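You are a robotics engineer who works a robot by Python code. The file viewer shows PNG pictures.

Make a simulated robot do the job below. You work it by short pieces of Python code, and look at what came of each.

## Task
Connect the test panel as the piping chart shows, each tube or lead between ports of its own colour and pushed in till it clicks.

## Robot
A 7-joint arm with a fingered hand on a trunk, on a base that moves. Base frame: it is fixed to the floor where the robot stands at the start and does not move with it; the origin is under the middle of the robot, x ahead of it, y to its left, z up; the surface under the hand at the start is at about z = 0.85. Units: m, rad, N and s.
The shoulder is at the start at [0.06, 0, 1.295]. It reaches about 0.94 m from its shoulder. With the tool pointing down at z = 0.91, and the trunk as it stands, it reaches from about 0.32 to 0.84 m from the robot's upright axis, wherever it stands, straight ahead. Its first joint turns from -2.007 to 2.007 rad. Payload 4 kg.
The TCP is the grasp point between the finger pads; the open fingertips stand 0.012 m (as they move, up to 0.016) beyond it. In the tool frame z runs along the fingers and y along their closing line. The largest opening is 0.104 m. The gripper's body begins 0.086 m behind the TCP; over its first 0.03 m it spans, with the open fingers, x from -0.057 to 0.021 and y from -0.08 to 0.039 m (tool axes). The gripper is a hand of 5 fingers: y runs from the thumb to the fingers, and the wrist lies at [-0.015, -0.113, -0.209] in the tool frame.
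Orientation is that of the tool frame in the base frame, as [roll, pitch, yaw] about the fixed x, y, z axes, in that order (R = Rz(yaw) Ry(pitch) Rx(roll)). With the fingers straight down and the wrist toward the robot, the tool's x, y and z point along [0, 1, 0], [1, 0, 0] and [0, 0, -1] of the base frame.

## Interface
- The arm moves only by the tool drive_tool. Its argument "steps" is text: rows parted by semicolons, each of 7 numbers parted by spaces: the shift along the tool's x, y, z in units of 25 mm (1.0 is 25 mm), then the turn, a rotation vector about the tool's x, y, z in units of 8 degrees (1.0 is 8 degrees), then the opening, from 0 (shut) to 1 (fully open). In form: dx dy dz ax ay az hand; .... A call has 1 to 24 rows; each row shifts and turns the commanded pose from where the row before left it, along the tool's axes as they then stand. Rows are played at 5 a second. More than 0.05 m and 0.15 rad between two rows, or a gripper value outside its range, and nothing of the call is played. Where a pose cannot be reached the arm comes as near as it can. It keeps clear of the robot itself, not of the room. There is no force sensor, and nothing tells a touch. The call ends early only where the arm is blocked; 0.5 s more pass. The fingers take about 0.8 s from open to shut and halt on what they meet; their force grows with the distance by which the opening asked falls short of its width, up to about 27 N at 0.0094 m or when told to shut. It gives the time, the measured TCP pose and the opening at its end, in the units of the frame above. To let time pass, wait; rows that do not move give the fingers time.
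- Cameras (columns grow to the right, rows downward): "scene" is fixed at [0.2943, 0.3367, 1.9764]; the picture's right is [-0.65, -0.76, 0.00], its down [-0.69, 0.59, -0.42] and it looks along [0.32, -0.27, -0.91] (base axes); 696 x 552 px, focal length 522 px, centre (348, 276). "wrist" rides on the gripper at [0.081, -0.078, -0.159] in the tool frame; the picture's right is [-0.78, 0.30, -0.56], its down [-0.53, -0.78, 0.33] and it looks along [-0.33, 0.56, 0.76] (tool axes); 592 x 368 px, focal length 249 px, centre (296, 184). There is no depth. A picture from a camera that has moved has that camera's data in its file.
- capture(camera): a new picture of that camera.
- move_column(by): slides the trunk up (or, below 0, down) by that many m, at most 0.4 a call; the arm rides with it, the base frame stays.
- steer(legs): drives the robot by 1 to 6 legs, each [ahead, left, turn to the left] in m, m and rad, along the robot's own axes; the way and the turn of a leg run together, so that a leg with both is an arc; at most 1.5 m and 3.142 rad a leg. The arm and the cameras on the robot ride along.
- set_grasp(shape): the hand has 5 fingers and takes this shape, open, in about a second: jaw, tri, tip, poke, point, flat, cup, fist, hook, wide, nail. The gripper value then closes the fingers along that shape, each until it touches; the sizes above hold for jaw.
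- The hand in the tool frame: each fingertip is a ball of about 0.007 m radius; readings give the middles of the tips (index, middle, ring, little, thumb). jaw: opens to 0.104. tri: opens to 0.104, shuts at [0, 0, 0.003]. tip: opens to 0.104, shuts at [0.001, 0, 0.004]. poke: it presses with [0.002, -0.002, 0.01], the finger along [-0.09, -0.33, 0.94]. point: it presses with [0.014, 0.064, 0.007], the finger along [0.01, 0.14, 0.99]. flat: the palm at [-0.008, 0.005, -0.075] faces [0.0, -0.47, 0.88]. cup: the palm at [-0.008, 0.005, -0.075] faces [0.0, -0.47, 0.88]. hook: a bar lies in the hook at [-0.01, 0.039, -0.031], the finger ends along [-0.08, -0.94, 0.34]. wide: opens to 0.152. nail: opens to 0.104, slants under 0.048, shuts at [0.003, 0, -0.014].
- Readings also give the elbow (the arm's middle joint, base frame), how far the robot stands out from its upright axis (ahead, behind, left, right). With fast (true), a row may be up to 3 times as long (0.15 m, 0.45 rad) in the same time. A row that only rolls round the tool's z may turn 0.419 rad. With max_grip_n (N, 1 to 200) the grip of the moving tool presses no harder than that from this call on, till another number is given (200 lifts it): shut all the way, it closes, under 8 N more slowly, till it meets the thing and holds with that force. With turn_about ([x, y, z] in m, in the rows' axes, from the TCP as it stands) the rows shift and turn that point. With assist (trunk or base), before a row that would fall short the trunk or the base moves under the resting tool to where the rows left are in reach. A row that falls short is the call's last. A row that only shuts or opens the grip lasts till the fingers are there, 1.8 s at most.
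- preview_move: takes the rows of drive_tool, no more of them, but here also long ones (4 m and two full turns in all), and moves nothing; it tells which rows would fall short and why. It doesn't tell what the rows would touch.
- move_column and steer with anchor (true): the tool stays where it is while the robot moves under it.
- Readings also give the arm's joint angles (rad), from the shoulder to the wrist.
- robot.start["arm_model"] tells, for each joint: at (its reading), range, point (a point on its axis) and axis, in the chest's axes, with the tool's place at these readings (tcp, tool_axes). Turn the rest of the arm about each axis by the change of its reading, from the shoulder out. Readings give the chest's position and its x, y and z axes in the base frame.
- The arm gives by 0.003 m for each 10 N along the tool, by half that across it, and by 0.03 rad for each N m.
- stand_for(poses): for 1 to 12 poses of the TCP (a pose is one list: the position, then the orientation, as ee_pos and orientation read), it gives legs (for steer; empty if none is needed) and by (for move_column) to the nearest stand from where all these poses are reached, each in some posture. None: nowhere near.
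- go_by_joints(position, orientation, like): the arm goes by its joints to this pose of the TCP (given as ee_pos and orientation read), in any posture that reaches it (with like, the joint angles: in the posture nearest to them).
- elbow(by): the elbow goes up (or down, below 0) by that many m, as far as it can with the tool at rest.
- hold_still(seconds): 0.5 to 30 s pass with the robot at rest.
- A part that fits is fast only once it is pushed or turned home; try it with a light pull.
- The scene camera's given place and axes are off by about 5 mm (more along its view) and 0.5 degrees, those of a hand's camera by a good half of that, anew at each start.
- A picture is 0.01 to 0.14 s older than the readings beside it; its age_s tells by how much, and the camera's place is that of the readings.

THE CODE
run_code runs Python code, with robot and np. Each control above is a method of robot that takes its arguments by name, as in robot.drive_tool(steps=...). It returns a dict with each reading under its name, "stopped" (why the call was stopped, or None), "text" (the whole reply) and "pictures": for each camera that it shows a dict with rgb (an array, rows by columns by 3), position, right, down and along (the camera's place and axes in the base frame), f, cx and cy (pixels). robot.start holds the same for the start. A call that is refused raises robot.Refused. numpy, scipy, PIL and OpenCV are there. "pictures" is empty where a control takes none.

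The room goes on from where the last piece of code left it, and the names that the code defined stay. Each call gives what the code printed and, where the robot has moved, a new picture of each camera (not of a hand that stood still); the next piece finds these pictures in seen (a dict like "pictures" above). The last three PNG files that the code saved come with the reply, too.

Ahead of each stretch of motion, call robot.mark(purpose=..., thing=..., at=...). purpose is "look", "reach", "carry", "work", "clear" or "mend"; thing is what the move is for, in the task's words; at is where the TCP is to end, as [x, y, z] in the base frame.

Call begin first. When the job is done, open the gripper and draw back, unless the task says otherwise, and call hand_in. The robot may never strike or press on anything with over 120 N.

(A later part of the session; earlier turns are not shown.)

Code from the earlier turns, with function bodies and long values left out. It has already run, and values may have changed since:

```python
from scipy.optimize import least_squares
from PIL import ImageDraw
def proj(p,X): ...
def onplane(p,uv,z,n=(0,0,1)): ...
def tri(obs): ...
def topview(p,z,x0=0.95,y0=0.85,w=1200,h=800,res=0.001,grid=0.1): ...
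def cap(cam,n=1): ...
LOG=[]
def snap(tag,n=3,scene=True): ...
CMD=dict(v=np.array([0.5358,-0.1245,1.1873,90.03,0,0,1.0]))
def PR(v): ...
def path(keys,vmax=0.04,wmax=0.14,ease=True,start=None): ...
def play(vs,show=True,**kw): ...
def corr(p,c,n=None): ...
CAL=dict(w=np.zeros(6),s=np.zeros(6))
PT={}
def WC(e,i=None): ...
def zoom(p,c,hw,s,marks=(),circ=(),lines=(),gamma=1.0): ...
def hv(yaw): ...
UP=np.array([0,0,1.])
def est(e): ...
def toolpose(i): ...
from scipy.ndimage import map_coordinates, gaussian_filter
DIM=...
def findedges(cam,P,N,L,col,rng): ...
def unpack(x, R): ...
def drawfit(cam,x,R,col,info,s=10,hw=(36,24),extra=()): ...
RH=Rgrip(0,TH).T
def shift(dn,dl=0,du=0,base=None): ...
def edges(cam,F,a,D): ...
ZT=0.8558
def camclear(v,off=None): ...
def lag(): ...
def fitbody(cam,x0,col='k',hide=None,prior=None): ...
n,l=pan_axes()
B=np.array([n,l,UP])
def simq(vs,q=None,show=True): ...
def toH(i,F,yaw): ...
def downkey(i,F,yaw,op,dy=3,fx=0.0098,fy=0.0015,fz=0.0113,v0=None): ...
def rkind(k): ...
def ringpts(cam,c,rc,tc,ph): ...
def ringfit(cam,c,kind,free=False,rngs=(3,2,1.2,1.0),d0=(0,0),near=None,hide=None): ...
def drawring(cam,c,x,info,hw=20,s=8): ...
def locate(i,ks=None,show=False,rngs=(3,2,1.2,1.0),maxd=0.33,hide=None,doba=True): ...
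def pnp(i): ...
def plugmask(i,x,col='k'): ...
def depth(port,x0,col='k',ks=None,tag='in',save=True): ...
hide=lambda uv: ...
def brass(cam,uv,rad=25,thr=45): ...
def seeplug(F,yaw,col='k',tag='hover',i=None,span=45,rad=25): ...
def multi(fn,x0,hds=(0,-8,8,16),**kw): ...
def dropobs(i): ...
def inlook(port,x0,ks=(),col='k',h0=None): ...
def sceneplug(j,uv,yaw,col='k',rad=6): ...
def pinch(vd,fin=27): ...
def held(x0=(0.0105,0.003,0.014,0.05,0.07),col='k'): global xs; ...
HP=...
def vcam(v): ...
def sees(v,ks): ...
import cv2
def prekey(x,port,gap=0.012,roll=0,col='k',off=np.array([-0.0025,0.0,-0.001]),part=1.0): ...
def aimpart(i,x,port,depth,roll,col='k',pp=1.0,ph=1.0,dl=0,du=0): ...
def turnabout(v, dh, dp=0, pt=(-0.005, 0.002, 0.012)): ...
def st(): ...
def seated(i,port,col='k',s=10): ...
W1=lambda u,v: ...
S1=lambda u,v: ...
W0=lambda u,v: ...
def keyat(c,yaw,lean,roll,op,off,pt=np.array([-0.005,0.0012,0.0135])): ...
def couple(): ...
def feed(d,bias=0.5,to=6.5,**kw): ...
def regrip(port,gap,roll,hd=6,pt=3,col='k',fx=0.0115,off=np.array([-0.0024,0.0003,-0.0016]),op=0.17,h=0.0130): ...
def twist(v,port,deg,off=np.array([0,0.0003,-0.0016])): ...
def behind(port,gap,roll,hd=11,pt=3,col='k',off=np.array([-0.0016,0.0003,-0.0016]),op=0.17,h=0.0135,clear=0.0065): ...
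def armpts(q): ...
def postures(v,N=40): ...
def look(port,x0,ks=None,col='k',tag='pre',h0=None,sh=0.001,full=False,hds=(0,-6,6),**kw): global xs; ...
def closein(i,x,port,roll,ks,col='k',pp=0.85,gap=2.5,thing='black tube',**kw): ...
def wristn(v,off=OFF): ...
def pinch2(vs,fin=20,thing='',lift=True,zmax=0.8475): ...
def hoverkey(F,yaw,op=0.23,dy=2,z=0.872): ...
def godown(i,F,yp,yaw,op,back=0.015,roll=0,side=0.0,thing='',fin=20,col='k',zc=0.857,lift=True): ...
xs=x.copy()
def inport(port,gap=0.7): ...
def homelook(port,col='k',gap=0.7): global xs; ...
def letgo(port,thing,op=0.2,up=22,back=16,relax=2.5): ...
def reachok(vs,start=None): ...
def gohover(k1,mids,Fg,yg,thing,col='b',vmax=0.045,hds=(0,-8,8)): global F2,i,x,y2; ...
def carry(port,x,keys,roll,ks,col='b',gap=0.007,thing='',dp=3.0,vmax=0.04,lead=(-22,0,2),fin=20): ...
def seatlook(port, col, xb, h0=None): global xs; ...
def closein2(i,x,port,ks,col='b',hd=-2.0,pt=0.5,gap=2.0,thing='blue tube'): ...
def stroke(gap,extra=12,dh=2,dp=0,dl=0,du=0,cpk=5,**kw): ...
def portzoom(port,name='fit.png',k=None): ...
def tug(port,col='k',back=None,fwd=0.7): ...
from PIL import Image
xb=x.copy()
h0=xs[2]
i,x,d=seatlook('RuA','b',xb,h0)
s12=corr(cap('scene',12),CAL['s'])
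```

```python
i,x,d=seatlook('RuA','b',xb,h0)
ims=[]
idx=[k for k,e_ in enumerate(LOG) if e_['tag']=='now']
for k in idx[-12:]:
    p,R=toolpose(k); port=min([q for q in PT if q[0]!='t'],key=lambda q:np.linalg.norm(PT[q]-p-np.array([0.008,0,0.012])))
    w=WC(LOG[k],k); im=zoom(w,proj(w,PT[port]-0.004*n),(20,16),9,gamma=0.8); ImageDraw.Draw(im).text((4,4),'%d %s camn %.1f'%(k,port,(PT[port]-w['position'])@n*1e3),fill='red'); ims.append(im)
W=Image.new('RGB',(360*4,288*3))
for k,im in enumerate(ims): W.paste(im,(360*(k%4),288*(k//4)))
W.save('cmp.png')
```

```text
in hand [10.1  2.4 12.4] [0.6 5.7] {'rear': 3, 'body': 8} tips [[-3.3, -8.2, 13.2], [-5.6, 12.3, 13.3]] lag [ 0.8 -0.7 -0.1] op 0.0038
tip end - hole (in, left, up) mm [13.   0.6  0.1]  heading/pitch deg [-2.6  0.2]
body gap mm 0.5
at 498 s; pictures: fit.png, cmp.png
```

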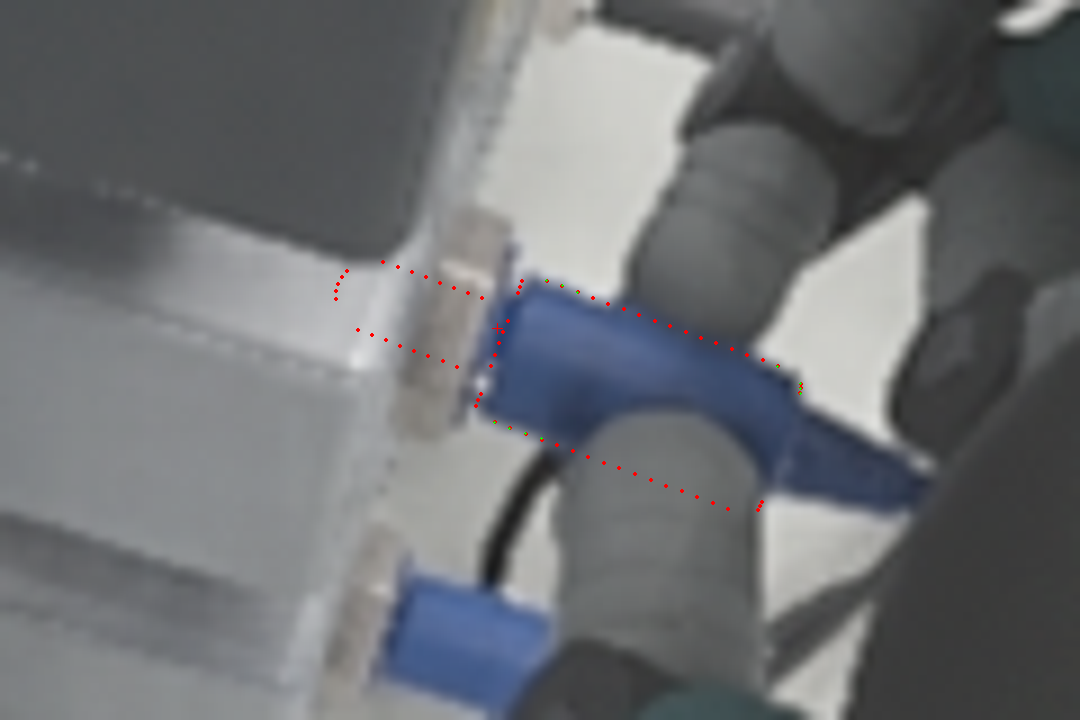

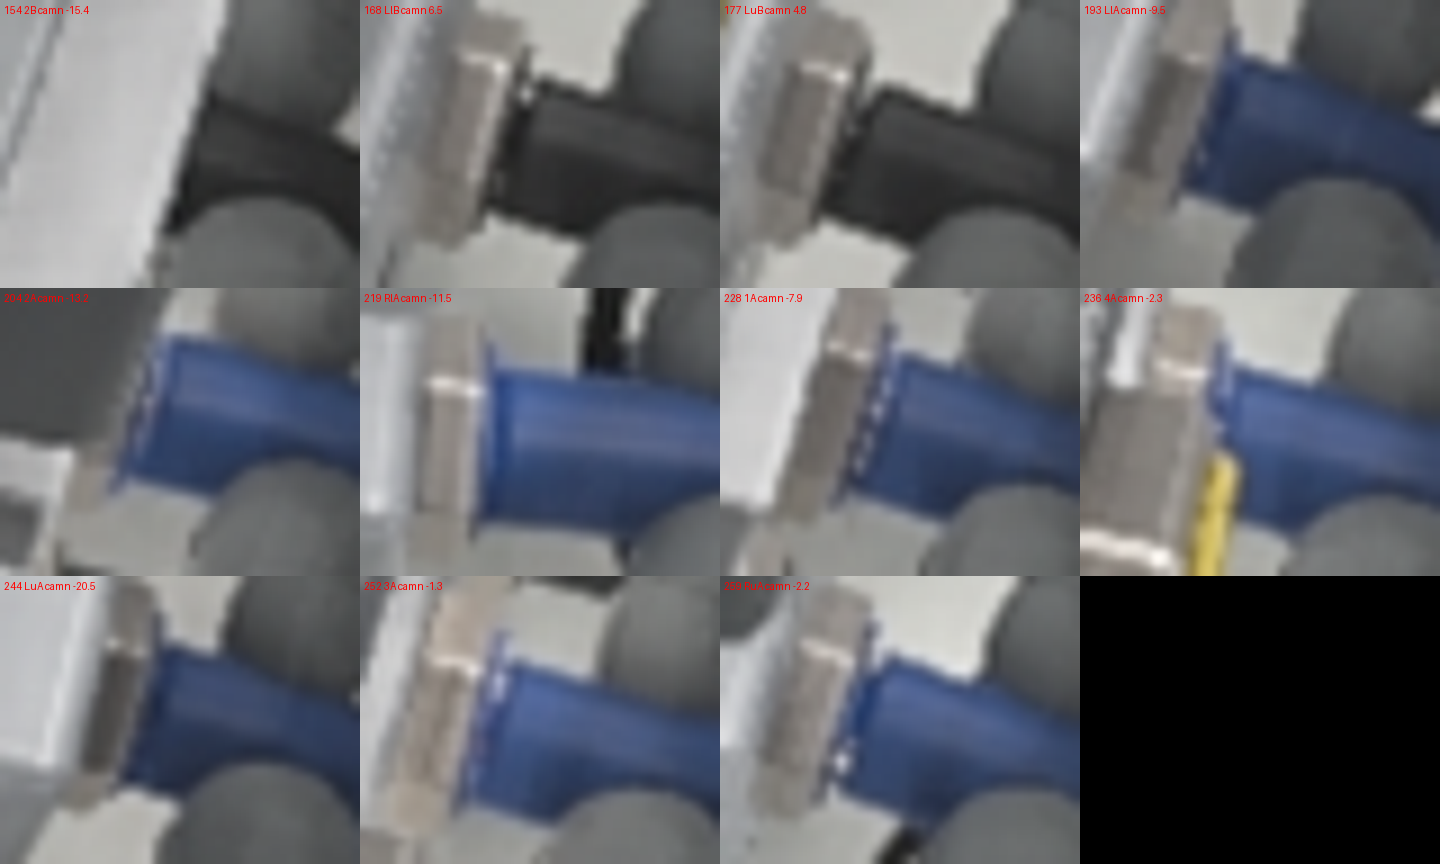

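```python
km=[k for k,e_ in enumerate(LOG) if e_['tag']=='map'][-1]; print(km,len(LOG))
w=WC(LOG[km],km); a=zoom(w,(268,143),(45,28),12)
w2=WC(LOG[km+1],km+1); b=zoom(w2,(265,137),(45,28),12)
W=Image.new('RGB',(1080,1344)); W.paste(a,(0,0)); W.paste(b,(0,672)); W.save('y.png')
zoom(s12,(273,428),(24,24),20).save('ys.png')
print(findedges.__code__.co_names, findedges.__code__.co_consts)
```

```text
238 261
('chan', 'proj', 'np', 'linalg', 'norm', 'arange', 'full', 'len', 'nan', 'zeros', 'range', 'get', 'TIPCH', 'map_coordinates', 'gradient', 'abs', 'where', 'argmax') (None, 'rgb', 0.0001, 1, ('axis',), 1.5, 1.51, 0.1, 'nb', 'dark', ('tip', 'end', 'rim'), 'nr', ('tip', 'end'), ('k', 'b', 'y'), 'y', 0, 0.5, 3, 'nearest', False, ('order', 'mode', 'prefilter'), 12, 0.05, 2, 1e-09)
at 498 s; pictures: y.png, ys.png
```

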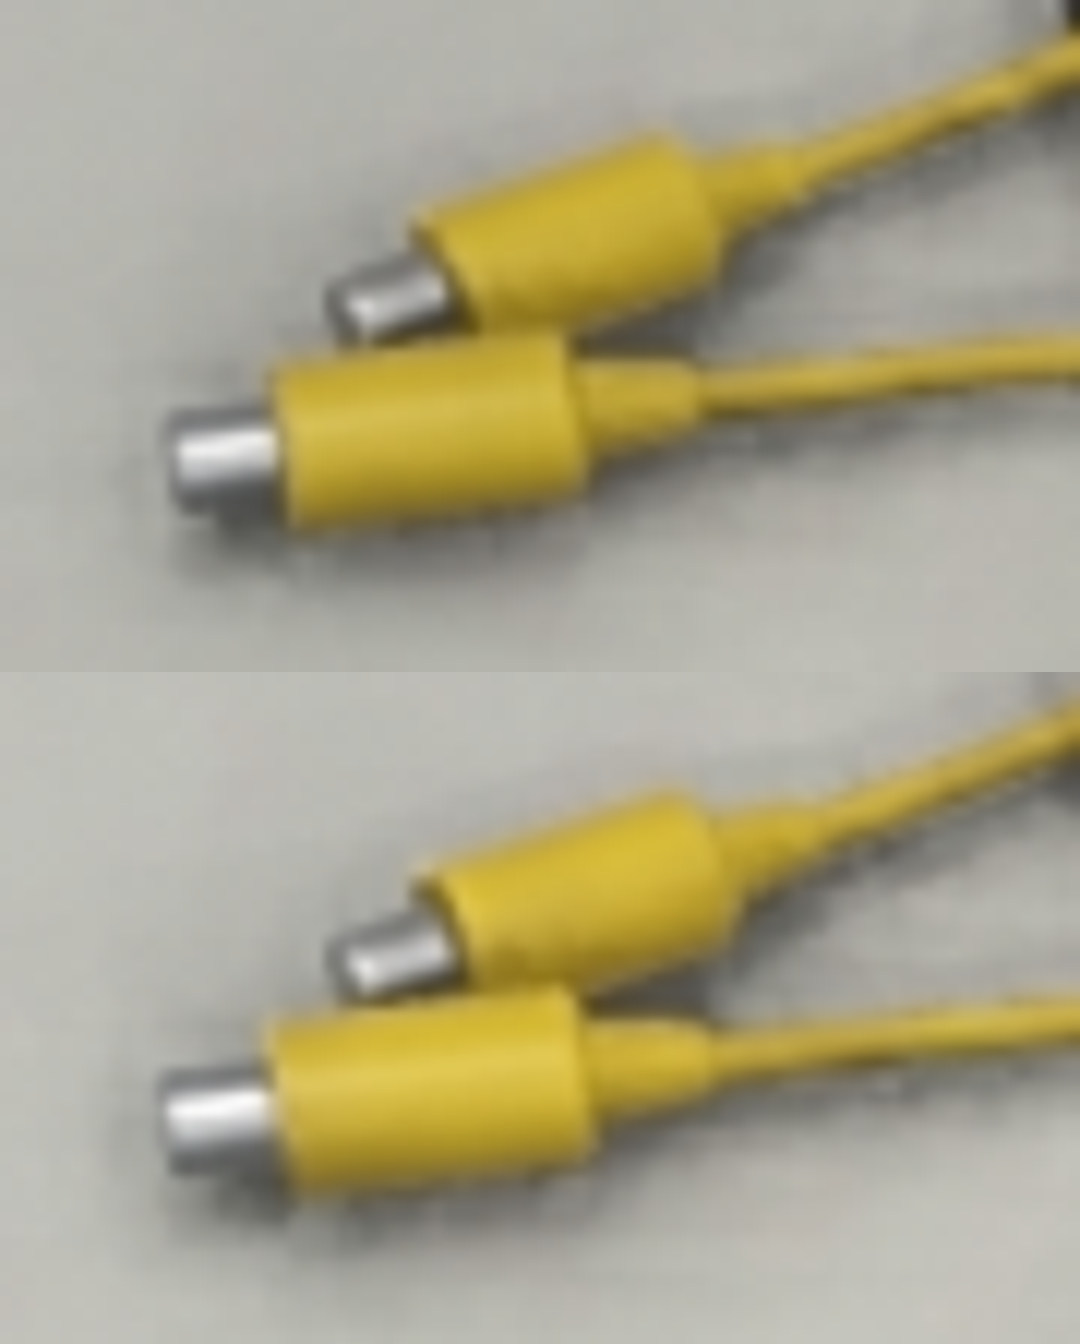

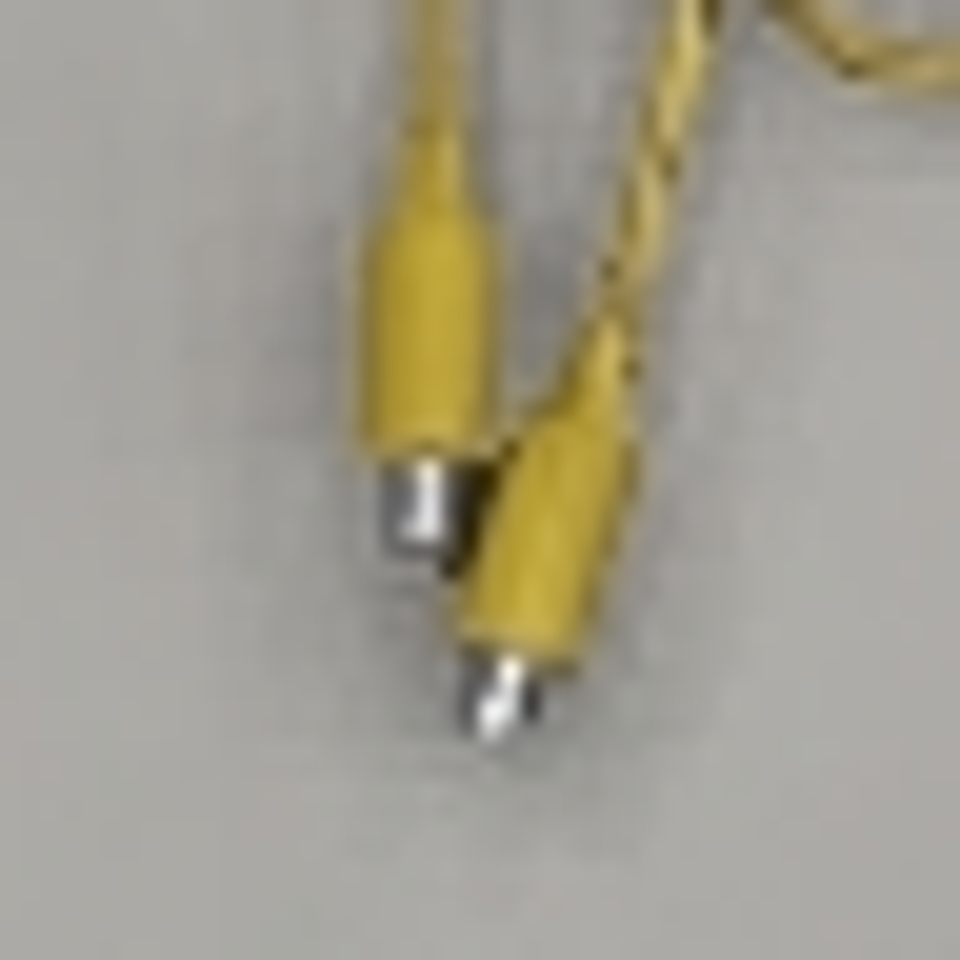

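```python
if 'findedges0' not in globals(): findedges0=findedges
def findedges(cam,P,N,L,col,rng):
    if col!='y': return findedges0(cam,P,N,L,col,rng)
    a=cam['rgb'].astype(float); Y=(a[...,0]+a[...,1])/2; yel=Y-a[...,2]; sat=150*yel/(Y+8); dark=-a.mean(2); nb=-a[...,2]
    U=proj(cam,P); nn=proj(cam,P+1e-4*N)-U; nn/=np.linalg.norm(nn,axis=1)[:,None]
    ts=np.arange(-rng-1.5,rng+1.51,0.1); m=np.full((len(P),2),np.nan); stg=np.zeros(len(P))
    for j in range(len(P)):
        I=dark if L[j] in('tip','end') else (yel if L[j]=='rim' else 0.5*(yel+sat))
        pts=U[j]+ts[:,None]*nn[j]; f=map_coordinates(I,[pts[:,1]-.5,pts[:,0]-.5],order=3,mode='nearest',prefilter=False); d=-np.gradient(f,0.1)
        mm=np.abs(ts)<=rng; q=np.where(mm)[0][np.argmax(d[mm])]
        if d[q]>12 and d[q]>=d[q-1] and d[q]>=d[q+1]:
            # centre of the gradient's peak
            k=np.abs(ts-ts[q])<=1.2; wq=np.maximum(d[k]-0.4*d[q],0); t=(ts[k]*wq).sum()/wq.sum()
            m[j]=U[j]+t*nn[j]; stg[j]=d[q]
    return m,nn,stg
ZTAB=ZT-DIM['k']['rb']; print('table',ZTAB)
def fitdims(views,F0,y0,D0,hidef=None):
    u=np.r_[F0[:2],np.radians(y0),D0['rt'],D0['lt'],D0['rb'],D0['lb']]
    mk=lambda u:dict(rt=u[3],lt=u[4],rb=u[5],lb=u[6],ch=0.001)
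    pose=lambda u:(np.array([u[0],u[1],ZTAB+u[5]]),np.array([np.cos(u[2]),np.sin(u[2]),0]))
    for rng in (4,2.5,1.5,1.2):
        obs=[]
        for c in views:
            P,N,L=edges(c,*pose(u),mk(u)); m,nn,_=findedges(c,P,N,L,'y',rng); ok=~np.isnan(m[:,0]); obs.append((m,nn,ok,np.array(L)))
        f=lambda u:np.concatenate([((proj(c,edges(c,*pose(u),mk(u))[0])-m)*nn).sum(1)[ok]/0.3 for c,(m,nn,ok,L) in zip(views,obs)])
        s_=least_squares(f,u,loss='cauchy',f_scale=1.5,x_scale=[1e-3,1e-3,0.03]+[1e-3]*4); u=s_.x
    LL=np.concatenate([L[ok] for m,nn,ok,L in obs]); r=s_.fun*0.3
    print(u[:2].round(4),np.degrees(u[2]).round(1),(u[3:]*1e3).round(2),{k:(int((LL==k).sum()),round(float(np.median(r[LL==k])),2),round(float(r[LL==k].std()),2)) for k in set(LL)})
    return u,obs
D0=dict(rt=0.004,lt=0.008,rb=0.0072,lb=0.023)
zy=ZTAB+0.0072
def pxw(cam,c,hw,s,uv): return onplane(cam,np.array([int(c[0]-hw[0])+uv[0]/s,int(c[1]-hw[1])+uv[1]/s]),zy)
FB0=pxw(w,(268,143),(45,28),12,(283,452)); RB0=pxw(w,(268,143),(45,28),12,(575,412)); FA0=pxw(w,(268,143),(45,28),12,(440,280)); RA0=pxw(w,(268,143),(45,28),12,(690,200))
hd=lambda a,b:np.degrees(np.arctan2(*(a-b)[[1,0]]))
print(FB0,hd(FB0,RB0),np.linalg.norm(FB0-RB0),FA0,hd(FA0,RA0),np.linalg.norm(FA0-RA0))
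uB,ob=fitdims([w],FB0,hd(FB0,RB0),D0); uB2,ob2=fitdims([w2],FB0,hd(FB0,RB0),D0)
uA,oa=fitdims([w],FA0,hd(FA0,RA0),D0)
DIM['y']=dict(rt=uB[3],lt=uB[4],rb=uB[5],lb=uB[6],ch=0.001)
drawfit(w,np.r_[uB[:2],ZTAB+uB[5],uB[2],0],np.eye(3),'y',dict(m=ob[0][0][ob[0][2]]),s=16,hw=(34,22)).save('fit.png')
```

```text
table 0.8499421666666667
[0.5144 0.3477 0.8571] 125.57408081678305 0.023602996235046816 [0.5366 0.3444 0.8571] 139.34945215587592 0.023345013917992288
[0.5152 0.3484] 123.3 [ 9.33  9.14  6.58 23.77] {np.str_('end'): (3, -0.09, 0.25), np.str_('body'): (25, -0.0, 0.23), np.str_('front'): (6, -0.03, 0.26), np.str_('tip'): (5, 0.09, 0.62), np.str_('rim'): (5, -0.01, 0.05), np.str_('rear'): (6, -0.03, 0.45)}
[0.516  0.3464] 123.8 [ 4.12  9.59  6.53 23.64] {np.str_('end'): (1, -0.02, 0.0), np.str_('body'): (23, 0.01, 0.25), np.str_('front'): (6, 0.06, 0.06), np.str_('tip'): (11, 0.01, 0.08), np.str_('rim'): (5, -0.09, 0.0), np.str_('rear'): (4, 0.04, 0.52)}
[0.5367 0.344 ] 139.2 [ 3.65 10.19  6.38 22.85] {np.str_('end'): (5, -0.01, 0.07), np.str_('body'): (26, -0.02, 0.14), np.str_('front'): (3, 0.29, 0.2), np.str_('tip'): (16, -0.05, 0.18), np.str_('rim'): (5, -0.12, 0.08), np.str_('rear'): (6, -0.06, 0.46)}
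at 498 s; pictures: fit.png
```

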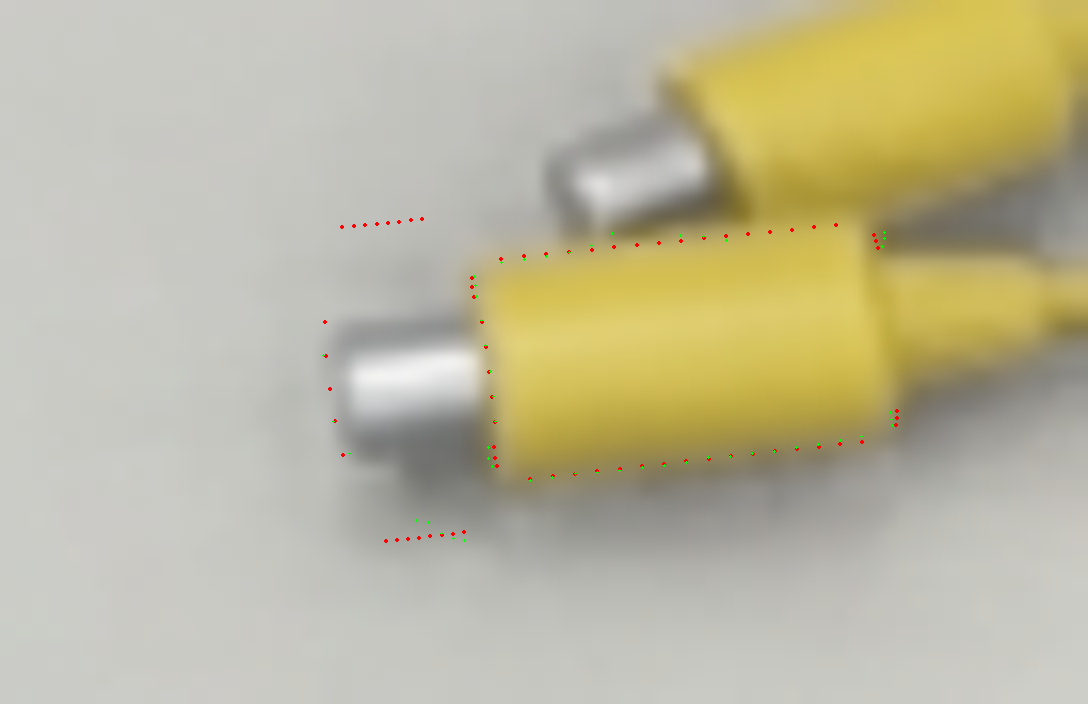

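```python
DIM['y']=dict(rt=0.0039,lt=0.0095,rb=0.00655,lb=0.0236,ch=0.001)
pts={'A2':[0.64,0.01,0.857],'B2':[0.62,0.03,0.862],'B4low':[0.615,0.075,0.875],'twist':[0.635,0.125,0.89],'Y2mid':[0.60,0.19,0.852]}
def vis(v,pts):
    c=vcam(np.array(v,float)); o={}
    for k,P in pts.items():
        uv=proj(c,np.array(P)); o[k]=(uv.round().astype(int).tolist(),round(-cv2.pointPolygonTest(HP,(float(uv[0]),float(uv[1])),True)))
    return o
for v in ([0.575,0.04,0.99,-30,30,0,0.23],[0.57,0.06,0.97,-40,30,0,0.23],[0.58,0.09,0.96,-55,30,0,0.23],[0.60,0.10,0.95,-75,30,0,0.23],[0.61,0.08,0.94,-90,30,5,0.23]):
    print(v,vis(v,pts),wristn(np.array(v,float)))
```

```text
[0.575, 0.04, 0.99, -30, 30, 0, 0.23] {'A2': ([228, 257], 50), 'B2': ([246, 269], 29), 'B4low': ([255, 309], 30), 'twist': ([239, 376], 93), 'Y2mid': ([291, 451], 147)} [0.502 0.253 1.163]
[0.57, 0.06, 0.97, -40, 30, 0, 0.23] {'A2': ([214, 248], 66), 'B2': ([235, 256], 43), 'B4low': ([251, 293], 28), 'twist': ([244, 361], 77), 'Y2mid': ([309, 425], 117)} [0.522 0.281 1.143]
[0.58, 0.09, 0.96, -55, 30, 0, 0.23] {'A2': ([202, 238], 80), 'B2': ([226, 240], 56), 'B4low': ([251, 268], 25), 'twist': ([262, 327], 39), 'Y2mid': ([334, 368], 55)} [0.571 0.316 1.133]
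[0.6, 0.1, 0.95, -75, 30, 0, 0.23] {'A2': ([196, 245], 83), 'B2': ([223, 239], 59), 'B4low': ([260, 255], 20), 'twist': ([292, 301], 4), 'Y2mid': ([363, 314], 5)} [0.645 0.315 1.123]
[0.61, 0.08, 0.94, -90, 30, 5, 0.23] {'A2': ([216, 258], 62), 'B2': ([242, 245], 40), 'B4low': ([285, 251], -4), 'twist': ([333, 288], -21), 'Y2mid': ([394, 279], -13)} [0.679 0.273 1.122]
at 498 s; pictures: none, as the robot has not moved
```

```python
mids=[[0.665,-0.095,1.02,-20,27,0,0.23],[0.585,0.07,0.97,-55,30,0,0.23]]
vo=shift(4.0); vo[6]=0.2; u=B@(PR(vo)[1]@RH[:,2]); k1=shift(-19,u[1]*21,u[2]*21,base=vo)
vs=path([k1]+mids,vmax=0.045,start=vo); ok=reachok(vs); print(ok,max(wristn(v)[0] for v in vs),min(camclear(v) for v in vs),vis(mids[-1],pts))
if ok:
    k1=letgo('RuA','blue tube',op=0.2,relax=4.0,up=21,back=19)
    robot.mark(purpose='reach',thing='yellow lead, plug for GATE',at=mids[-1][:3])
    play(path([k1]+mids,vmax=0.045)); e=snap('y2look',n=6); j=len(LOG)-1
    w=WC(e,j); zoom(w,(260,275),(95,85),6).save('wz.png')
```

```text
True 0.672 39.7 {'A2': ([216, 252], 62), 'B2': ([241, 255], 38), 'B4low': ([267, 284], 10), 'twist': ([280, 345], 50), 'Y2mid': ([350, 384], 69)}
t 502.6 pos [0.5843 0.0663 0.9691] err mm [-0.7 -3.7 -0.9] deg [-0.08 -0.02  0.09] open 0.023 q [ 0.31  0.98  0.74  1.83  2.02 -1.54  0.62] elb [0.4791, 0.0302, 1.4001] chest [0.1408, 0.1206, 1.2045]
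at 503 s; pictures: scene, wrist, wz.png
```

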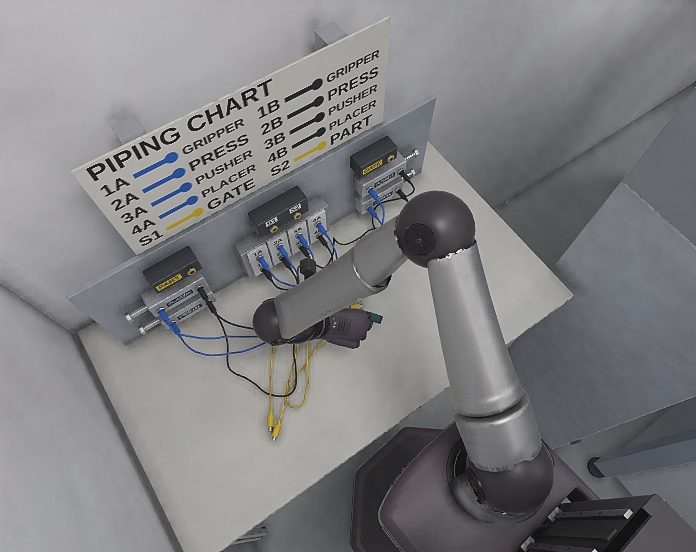

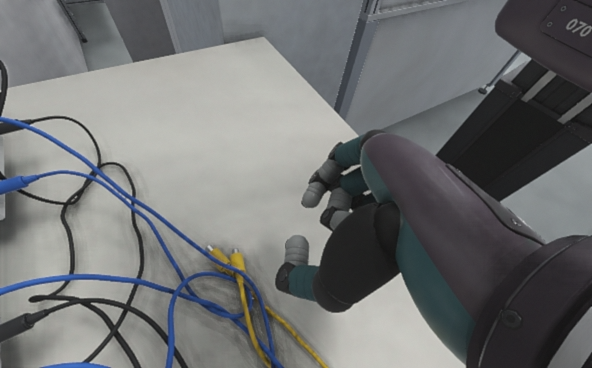

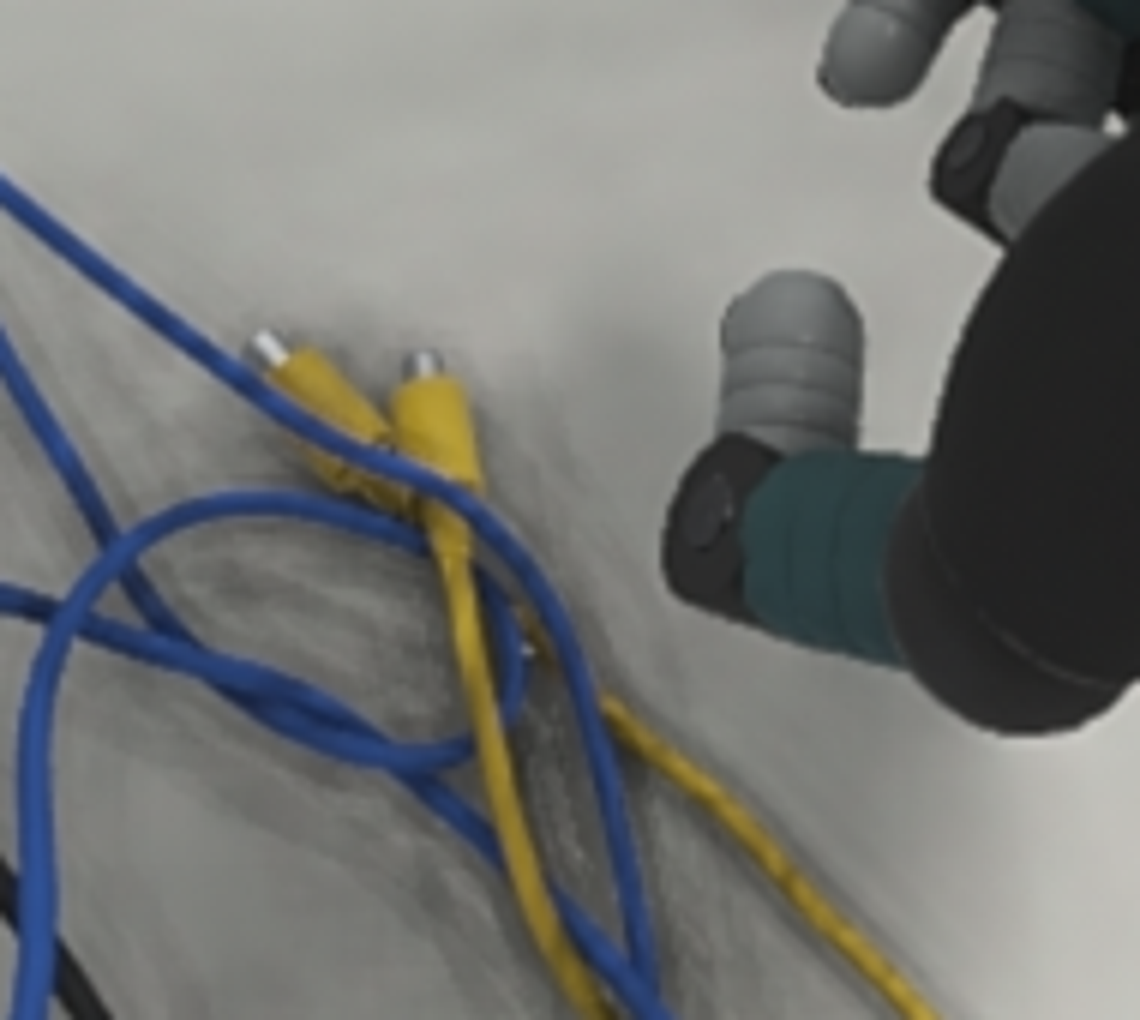

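```python
from scipy.interpolate import splprep,splev
Sz=lambda L:np.array(L,float)/11+[260,282]; Wz=lambda L:np.array(L,float)/6+[165,190]
def dense(P,n_=300):
    t,_=splprep(P.T,s=0,k=min(3,len(P)-1)); return np.array(splev(np.linspace(0,1,n_),t)).T
def curve3d(c1,P1,c2,P2,zr=(0.85,1.0)):
    D2=dense(P2); out=[]
    for uv in P1:
        zs=np.arange(zr[0],zr[1],0.0005); X=np.array([onplane(c1,uv,z) for z in zs]); U=proj(c2,X)
        dd=np.linalg.norm(U[:,None]-D2[None],axis=2).min(1); ks_=[k for k in range(1,len(zs)-1) if dd[k]<1.0 and dd[k]<=dd[k-1] and dd[k]<dd[k+1]]
        out.append([X[k].round(3).tolist() for k in ks_] or [X[dd.argmin()].round(3).tolist(),round(dd.min(),1)])
    return out
C={'B4':([(1075,0),(1020,120),(1000,200),(990,290),(965,350),(900,405),(820,445),(730,470),(640,478),(560,455),(500,405)],[(0,185),(120,285),(240,380),(330,438),(420,477),(490,525),(550,605),(590,710),(620,840),(640,960),(650,1015)]),
'YB':([(1115,262),(1095,272),(1010,287),(970,297),(900,313),(820,337),(740,365),(680,400),(635,445)],[(422,355),(428,390),(445,490),(455,555),(470,650),(495,760),(520,860),(555,950),(590,1015)]),
'B2':([(960,0),(860,105),(830,170),(790,290),(740,370),(690,430),(610,495)],[(0,597),(100,628),(200,662),(300,705),(400,765),(490,845),(570,920),(660,1015)]),
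'B3':([(700,20),(850,15),(920,60),(960,140),(968,240),(950,330),(900,365),(840,358),(800,320),(795,240),(825,160),(845,30)],[(35,1015),(35,760),(55,640),(120,555),(200,510),(290,503),(370,520),(430,545),(490,585),(515,640),(510,705),(470,750),(400,757),(330,742),(240,690),(170,630),(110,540),(60,440),(0,335)]),
'YA':([(1115,130),(1095,150),(1030,225),(920,370),(830,475),(700,645)],[(255,340),(285,370),(365,465),(530,640),(610,710),(700,790),(800,890),(925,1015)])}
for k,(a,b) in C.items():
    print(k); 
    for r in curve3d(s12,Sz(a),w,Wz(b)): print('  ',r)
for nm,a,b in (('Btip',(1120,262),(422,355)),('Bfront',(1095,272),(428,392)),('Brear',(1010,287),(445,490)),('Atip',(1120,125),(255,340)),('Afront',(1095,152),(285,370)),('Arear',(1030,225),(365,465))):
    print(nm,tri([(s12,Sz(a)),(w,Wz(b))]))
```

```text
B4
   [[0.654, 0.002, 0.903]]
   [[0.645, 0.024, 0.892]]
   [[0.636, 0.037, 0.884]]
   [[0.628, 0.047, 0.868]]
   [[0.624, 0.057, 0.858]]
   [[0.624, 0.075, 0.855]]
   [[0.629, 0.093, 0.853]]
   [[0.636, 0.111, 0.856]]
   [[0.643, 0.128, 0.866]]
   [[0.654, 0.14, 0.879], np.float64(23.3)]
   [[0.664, 0.145, 0.896], np.float64(45.1)]
YB
   [[0.62, 0.019, 0.852]]
   [[0.622, 0.023, 0.85], np.float64(0.0)]
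   [[0.628, 0.041, 0.858]]
   [[0.631, 0.049, 0.86]]
   [[0.637, 0.064, 0.864]]
   [[0.643, 0.081, 0.868]]
   [[0.648, 0.098, 0.871]]
   [[0.65, 0.112, 0.87]]
   [[0.651, 0.123, 0.862], np.float64(1.2)]
B2
   [[0.689, 0.004, 0.85], np.float64(13.0)]
   [[0.677, 0.041, 0.868]]
   [[0.667, 0.057, 0.877]]
   [[0.656, 0.078, 0.864]]
   [[0.651, 0.096, 0.859]]
   [[0.646, 0.113, 0.863]]
   [[0.646, 0.134, 0.863], np.float64(8.4)]
B3
   [[0.693, 0.068, 0.924]]
   [[0.692, 0.031, 0.876], [0.69, 0.032, 0.879], [0.689, 0.033, 0.883], [0.688, 0.034, 0.886], [0.669, 0.048, 0.937], [0.659, 0.056, 0.964], [0.658, 0.056, 0.966], [0.658, 0.057, 0.968]]
   [[0.679, 0.023, 0.863], [0.665, 0.034, 0.903], [0.664, 0.035, 0.905], [0.663, 0.036, 0.908], [0.662, 0.036, 0.91]]
   [[0.652, 0.034, 0.884], [0.651, 0.035, 0.886]]
   [[0.64, 0.043, 0.865]]
   [[0.631, 0.056, 0.853]]
   [[0.631, 0.069, 0.854]]
   [[0.639, 0.079, 0.86], [0.638, 0.079, 0.862]]
   [[0.651, 0.079, 0.859], [0.65, 0.08, 0.862], [0.649, 0.081, 0.865], [0.648, 0.081, 0.868], [0.647, 0.082, 0.87], [0.646, 0.083, 0.873], [0.646, 0.083, 0.876], [0.645, 0.084, 0.878]]
   [[0.66, 0.073, 0.875], [0.659, 0.073, 0.878], [0.637, 0.089, 0.942]]
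   [[0.669, 0.057, 0.876], [0.636, 0.081, 0.972]]
   [[0.699, 0.027, 0.851], [0.67, 0.049, 0.93], [0.653, 0.062, 0.976], [0.652, 0.062, 0.978]]
YA
   [[0.642, 0.0, 0.856]]
   [[0.641, 0.007, 0.857]]
   [[0.638, 0.028, 0.854]]
   [[0.629, 0.065, 0.85], np.float64(1.3)]
   [[0.622, 0.095, 0.853]]
   [[0.612, 0.139, 0.851]]
Btip (array([0.6187, 0.0178, 0.8561]), [array([ 0.4, -0.5]), array([0.9, 1. ])])
Bfront (array([0.6213, 0.0229, 0.8526]), [array([ 0.2, -0.3]), array([0.5, 0.6])])
Brear (array([0.6284, 0.0412, 0.8584]), [array([-0.,  0.]), array([-0. , -0.1])])
Atip (array([ 0.6425, -0.0027,  0.8569]), [array([ 0.3, -0.6]), array([1.1, 0.9])])
Afront (array([0.6408, 0.0058, 0.8576]), [array([ 0.3, -0.5]), array([0.9, 0.8])])
Arear (array([0.6377, 0.0275, 0.854 ]), [array([-0.,  0.]), array([-0., -0.])])
at 503 s; pictures: none, as the robot has not moved
```

```python
def fit2(views,F0,y0,p0=0,col='y',hide=None,sp=0.15,its=(3,2,1.5,1.2),wts=None):
    D=DIM[col]; u=np.r_[F0,np.radians([y0,p0])]
    for rng in its:
        obs=[]
        for k,c in enumerate(views):
            P,N,L=edges(c,*unpack(u,np.eye(3)),D); m,nn,_=findedges(c,P,N,L,col,rng if c['f']<400 else min(rng,1.5)); ok=~np.isnan(m[:,0])
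            if hide and hide[k] is not None: ok&=~hide[k](proj(c,P))
            obs.append((m,nn,ok,np.array(L)))
        def f(u):
            a=unpack(u,np.eye(3))[1]; low=min(u[2],u[2]-D['lb']*a[2])-D['rb']*np.cos(u[4])
            return np.concatenate([((proj(c,edges(c,*unpack(u,np.eye(3)),D)[0])-m)*nn).sum(1)[ok]/(0.3 if c['f']<400 else 0.45) for c,(m,nn,ok,L) in zip(views,obs)]+[[(low-ZTAB)/0.0002,u[4]/sp]])
        s_=least_squares(f,u,loss='cauchy',f_scale=1.5,x_scale=[1e-3]*3+[0.03]*2); u=s_.x
    print(u[:3].round(4),np.degrees(u[3:]).round(1),[int(o[2].sum()) for o in obs]); return u,obs
def show2(views,u,obs,name='fit.png',col='y'):
    ims=[drawfit(c,u,np.eye(3),col,dict(m=o[0][o[2]]),s=(12 if c['f']<400 else 20),hw=((30,30) if c['f']<400 else (18,18))) for c,o in zip(views,obs)]
    W=Image.new('RGB',(720*len(ims),720)); [W.paste(im,(720*k,0)) for k,im in enumerate(ims)]; W.save(name)
uB2,ob=fit2([w,s12],[0.6215,0.0225,0.8565],-111,-5); show2([w,s12],uB2,ob,'b2.png')
uA2,oa=fit2([w,s12],[0.641,0.0055,0.8565],-82,0); show2([w,s12],uA2,oa,'a2.png')
```

```text
[0.6217 0.0236 0.8563] [-109.7   -7.3] [47, 53]
[0.6409 0.0049 0.8564] [-81.4   0. ] [29, 62]
at 503 s; pictures: b2.png, a2.png
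```

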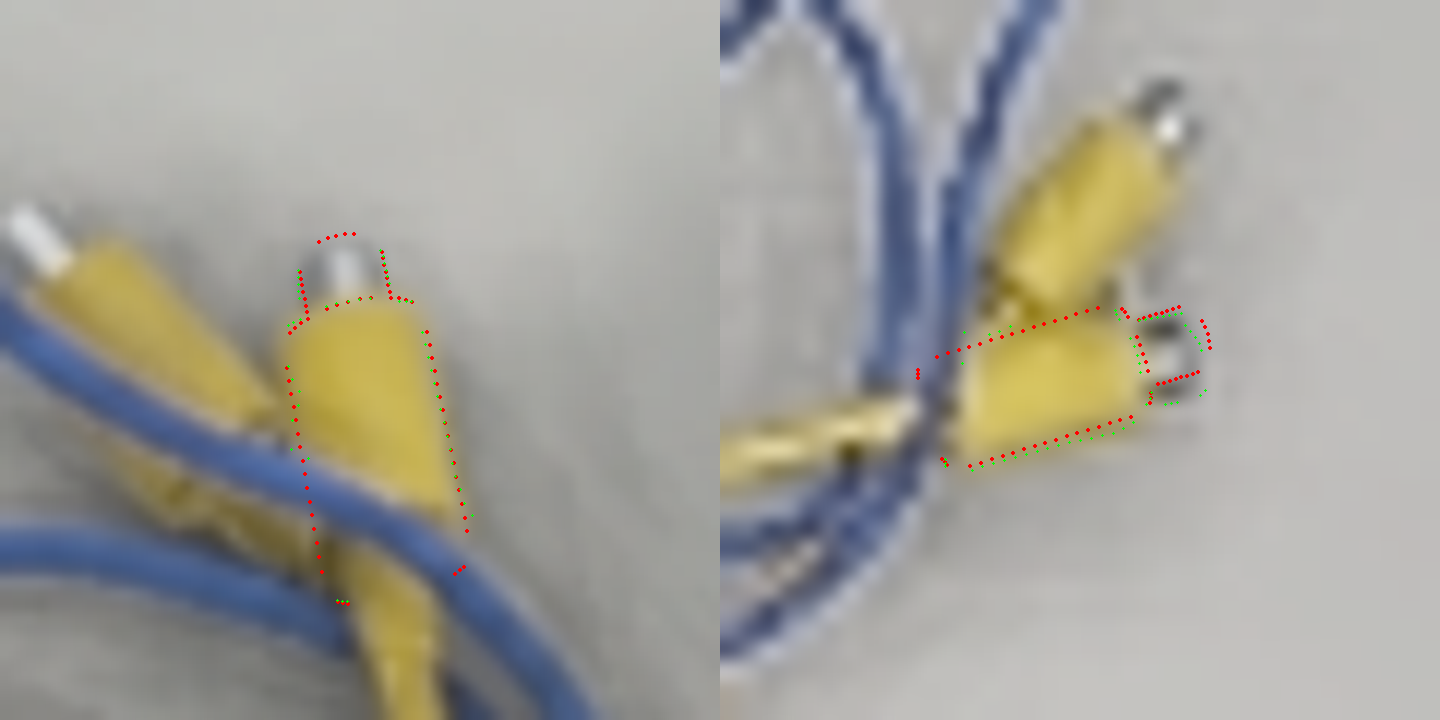

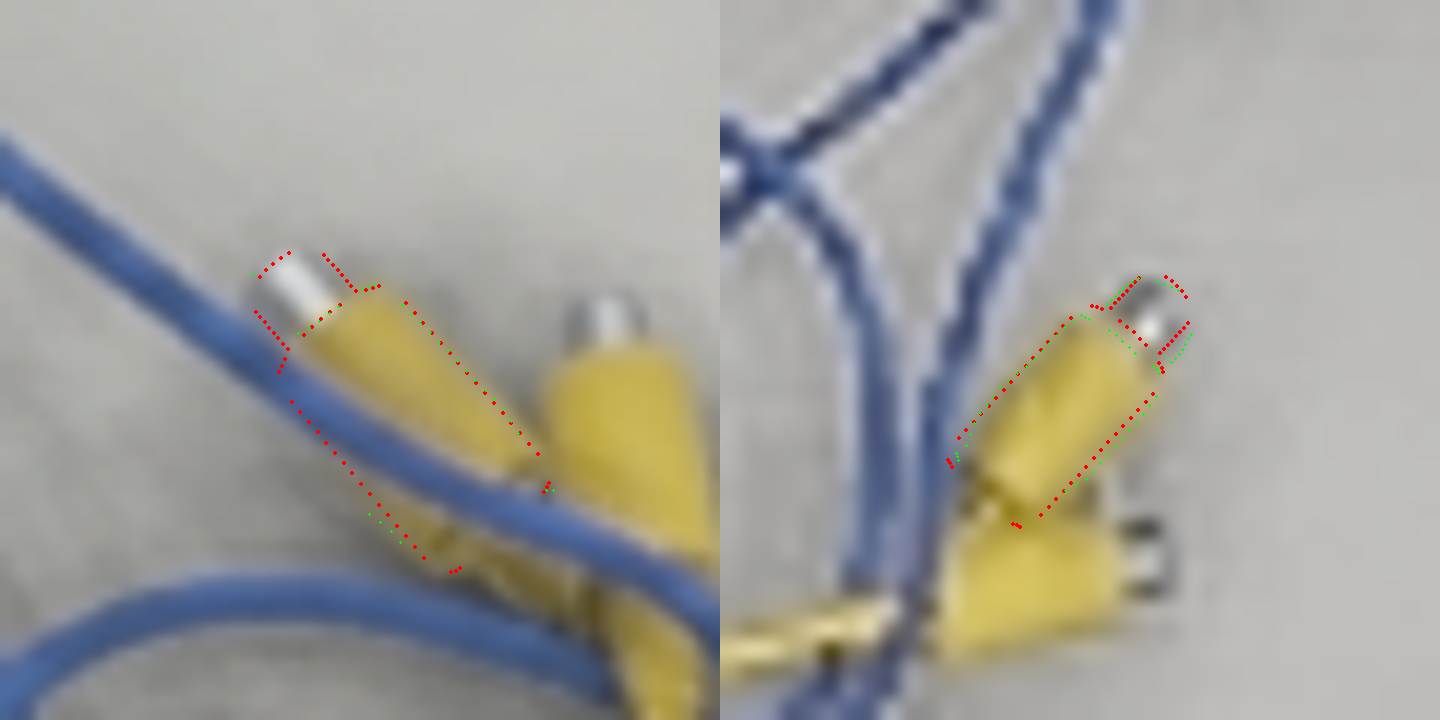

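```python
MV=np.array([-0.0035,0.002,0.0147]); OF2=np.array([-0.0012,-0.0020,-0.0005])
Fp,ap=unpack(uB2,np.eye(3)); c0=Fp-ap*0.0045+np.array([0,0,0.0116])
vc=keyat(c0,-92,25,10,0,OF2,pt=MV); vh=vc.copy(); vh[2]+=0.014; vm=vc.copy(); vm[:3]+=[-0.018,0.008,0.05]; vm[3]=-85
print(vc.round(4),wristn(vc),camclear(vc))
ce=c0+hv(-125)*0.07; ve=keyat(ce,-105,28,8,0,OF2,pt=MV); print(wristn(ve))
vs=path([vm,vh],vmax=0.025); ok=reachok(vs+[vc,ve]); print(ok)
if ok:
    robot.mark(purpose='reach',thing='yellow lead, plug for S1',at=[float(a) for a in vc[:3]])
    play(vs,max_grip_n=12); e=snap('vhover'); i=len(LOG)-1; print((e['tips']@RH*1e3).round(1)); w=WC(e,i)
    zoom(w,(300,235),(70,55),8,marks=[Fp,Fp-ap*0.0236,c0]).save('wz.png')
```

```text
[  0.625    0.0276   0.8539 -92.      25.      10.       0.    ] [0.687 0.203 1.053] 110.5
[0.684 0.13  1.045]
True
t 504.6 pos [0.622  0.0246 0.867 ] err mm [-3.  -3.  -0.9] deg [0.09 0.18 0.06] open 0.0 q [ 0.42  1.25  0.65  1.45  2.2  -1.4   0.82] elb [0.5034, -0.0144, 1.3169] chest [0.1411, 0.1202, 1.2045]
[[ -3.2  -4.5  13.3]
 [-31.2   4.6  36.6]
 [-49.1   6.8  35.7]
 [-62.1   7.8  35.2]
 [ -4.2   5.9  12. ]]
at 506 s; pictures: scene, wrist, wz.png
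```

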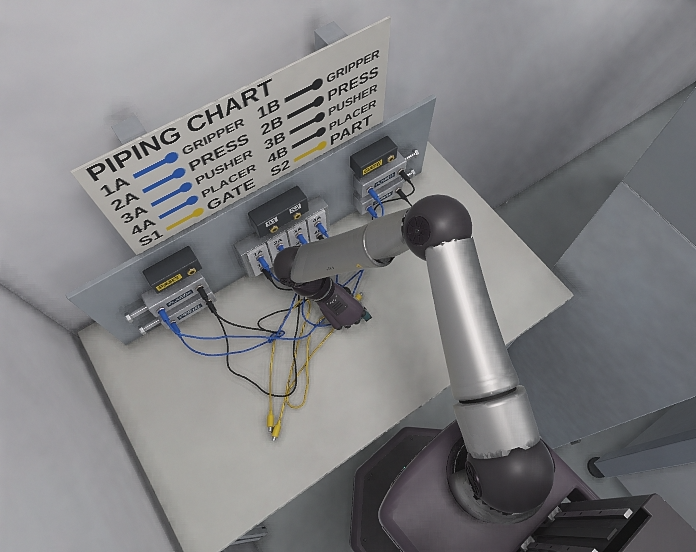

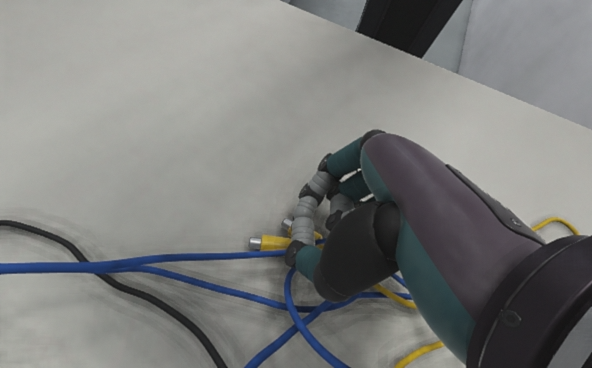

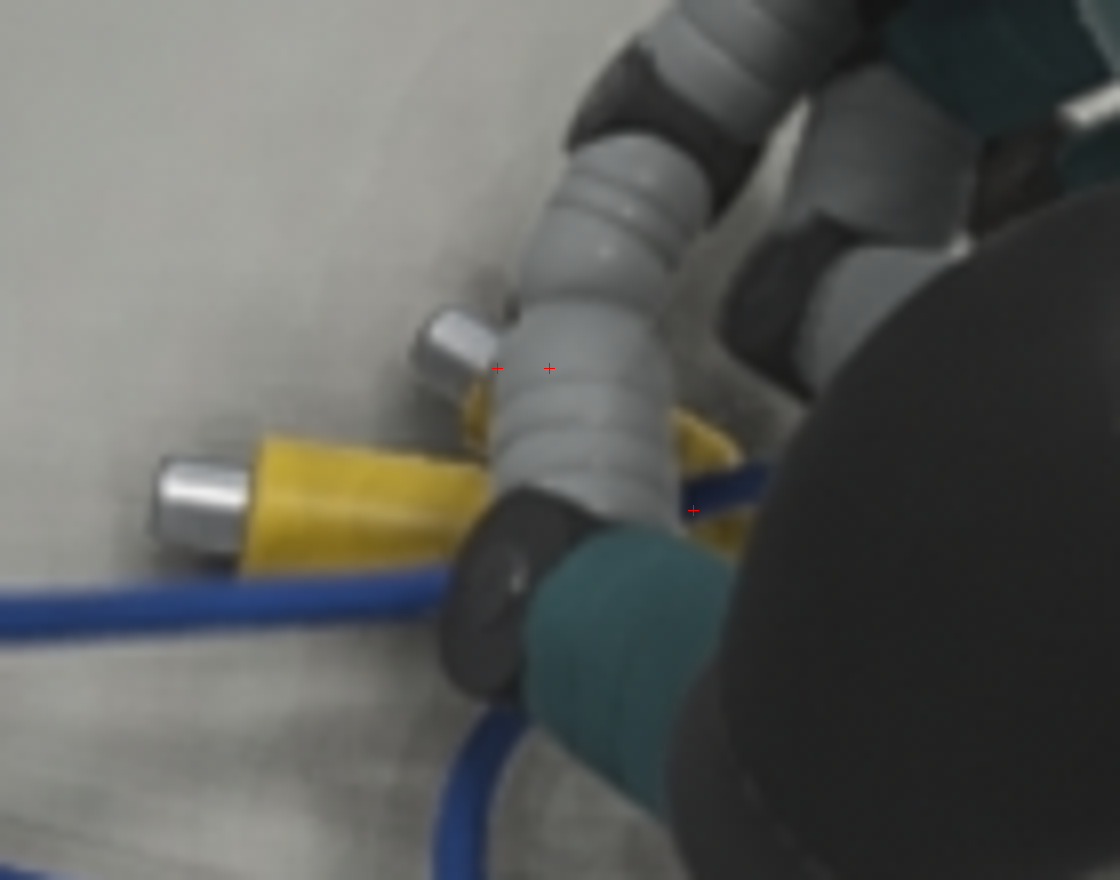

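```python
ims=[]
for u_ in (uA2,uB2):
    ims.append(drawfit(w,u_,np.eye(3),'y',dict(m=np.zeros((0,2))),s=12,hw=(30,30)))
W=Image.new('RGB',(1440,720)); [W.paste(im,(720*k,0)) for k,im in enumerate(ims)]; W.save('fit.png')
p,R=toolpose(i); MV=np.array([-0.0037,0.0007,0.01265]); Mw=p+R@RH@MV
print(Mw, (Mw-Fp)@hv(-110),(Mw-Fp)@np.cross(UP,hv(-110)),Mw[2]-Fp[2], p-CMD['v'][:3])
```

```text
[0.6221 0.0288 0.8809] -0.004980901450842326 -0.001375187971973752 0.024633772961936695 [-0.0014 -0.0014  0.0002]
at 506 s; pictures: fit.png
```

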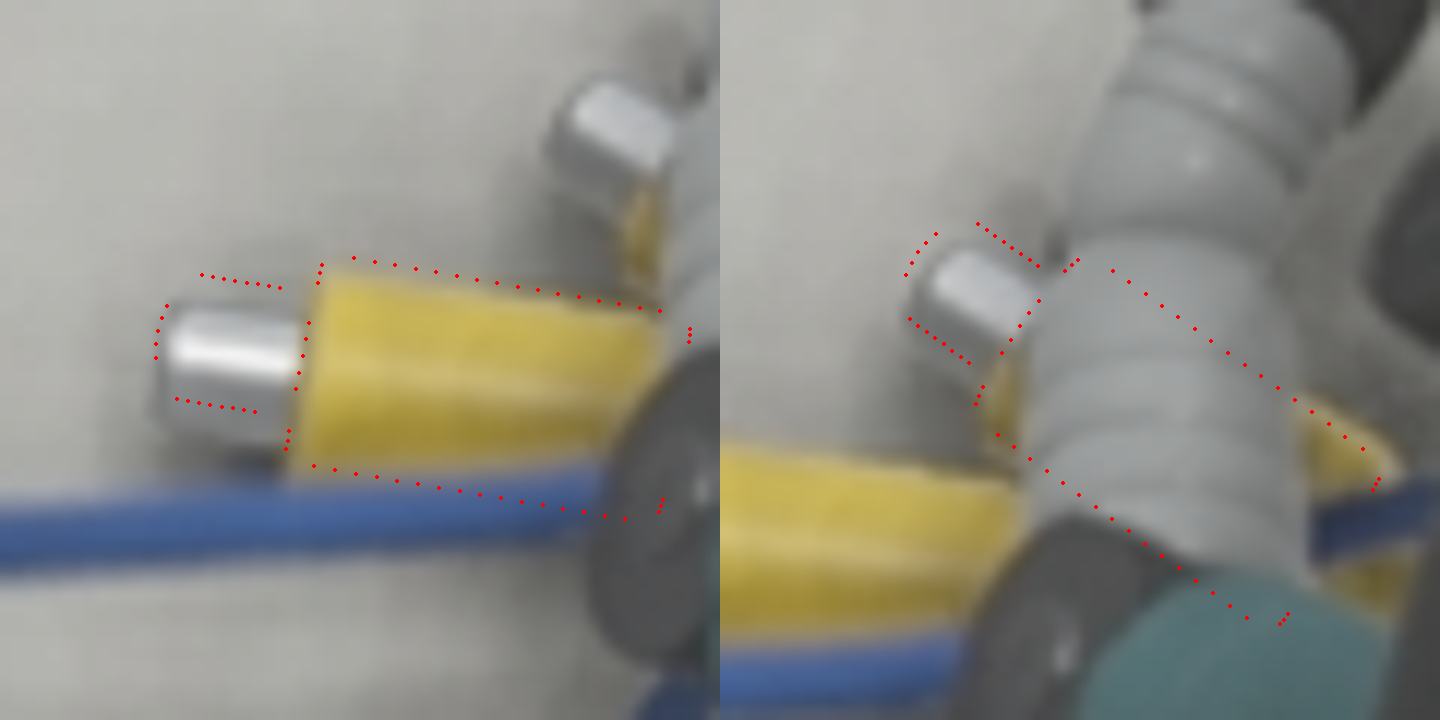

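```python
import matplotlib; matplotlib.use('Agg'); import matplotlib.pyplot as plt
def profile(c,F,yaw,ts,ax,ttl):
    a=hv(yaw); v=F-c['position']; v/=np.linalg.norm(v); s_=np.cross(a,v); s_/=np.linalg.norm(s_)
    ss=np.arange(-12,12.01,0.1)*1e-3; acc=0
    for t in ts:
        U=proj(c,F+a*t+ss[:,None]*s_); acc=acc+np.array([map_coordinates(c['rgb'][...,k].astype(float),[U[:,1]-.5,U[:,0]-.5],order=3) for k in range(3)])
    acc/=len(ts)
    for k,cl in enumerate('rgb'): ax.plot(ss*1e3,acc[k],cl)
    ax.set_title(ttl); ax.set_xticks(range(-12,13,2)); ax.grid()
fig,A=plt.subplots(3,2,figsize=(13,11))
wm=WC(LOG[km],km); wm2=WC(LOG[km+1],km+1)
profile(wm,np.array([0.5152,0.3484,0.857]),123.3,np.linspace(-0.005,-0.002,4),A[0,0],'B body'); profile(wm,np.array([0.5152,0.3484,0.857]),123.3,np.linspace(0.002,0.007,5),A[0,1],'B tip')
profile(wm2,np.array([0.516,0.3464,0.857]),123.8,np.linspace(-0.005,-0.002,4),A[1,0],'B body 2'); profile(wm2,np.array([0.516,0.3464,0.857]),123.8,np.linspace(0.002,0.007,5),A[1,1],'B tip 2')
profile(w,np.r_[uA2[:2],0.857],-81.4,np.linspace(-0.004,-0.001,4),A[2,0],'A2 body'); profile(w,np.r_[uA2[:2],0.857],-81.4,np.linspace(0.002,0.007,5),A[2,1],'A2 tip')
plt.tight_layout(); plt.savefig('prof.png',dpi=90)
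```

```text
Traceback (most recent call last):
  File "code325", line 1, in <module>
    import matplotlib; matplotlib.use('Agg'); import matplotlib.pyplot as plt
    ^^^^^^^^^^^^^^^^^
ModuleNotFoundError: No module named 'matplotlib'
at 506 s; pictures: none, as the robot has not moved
```

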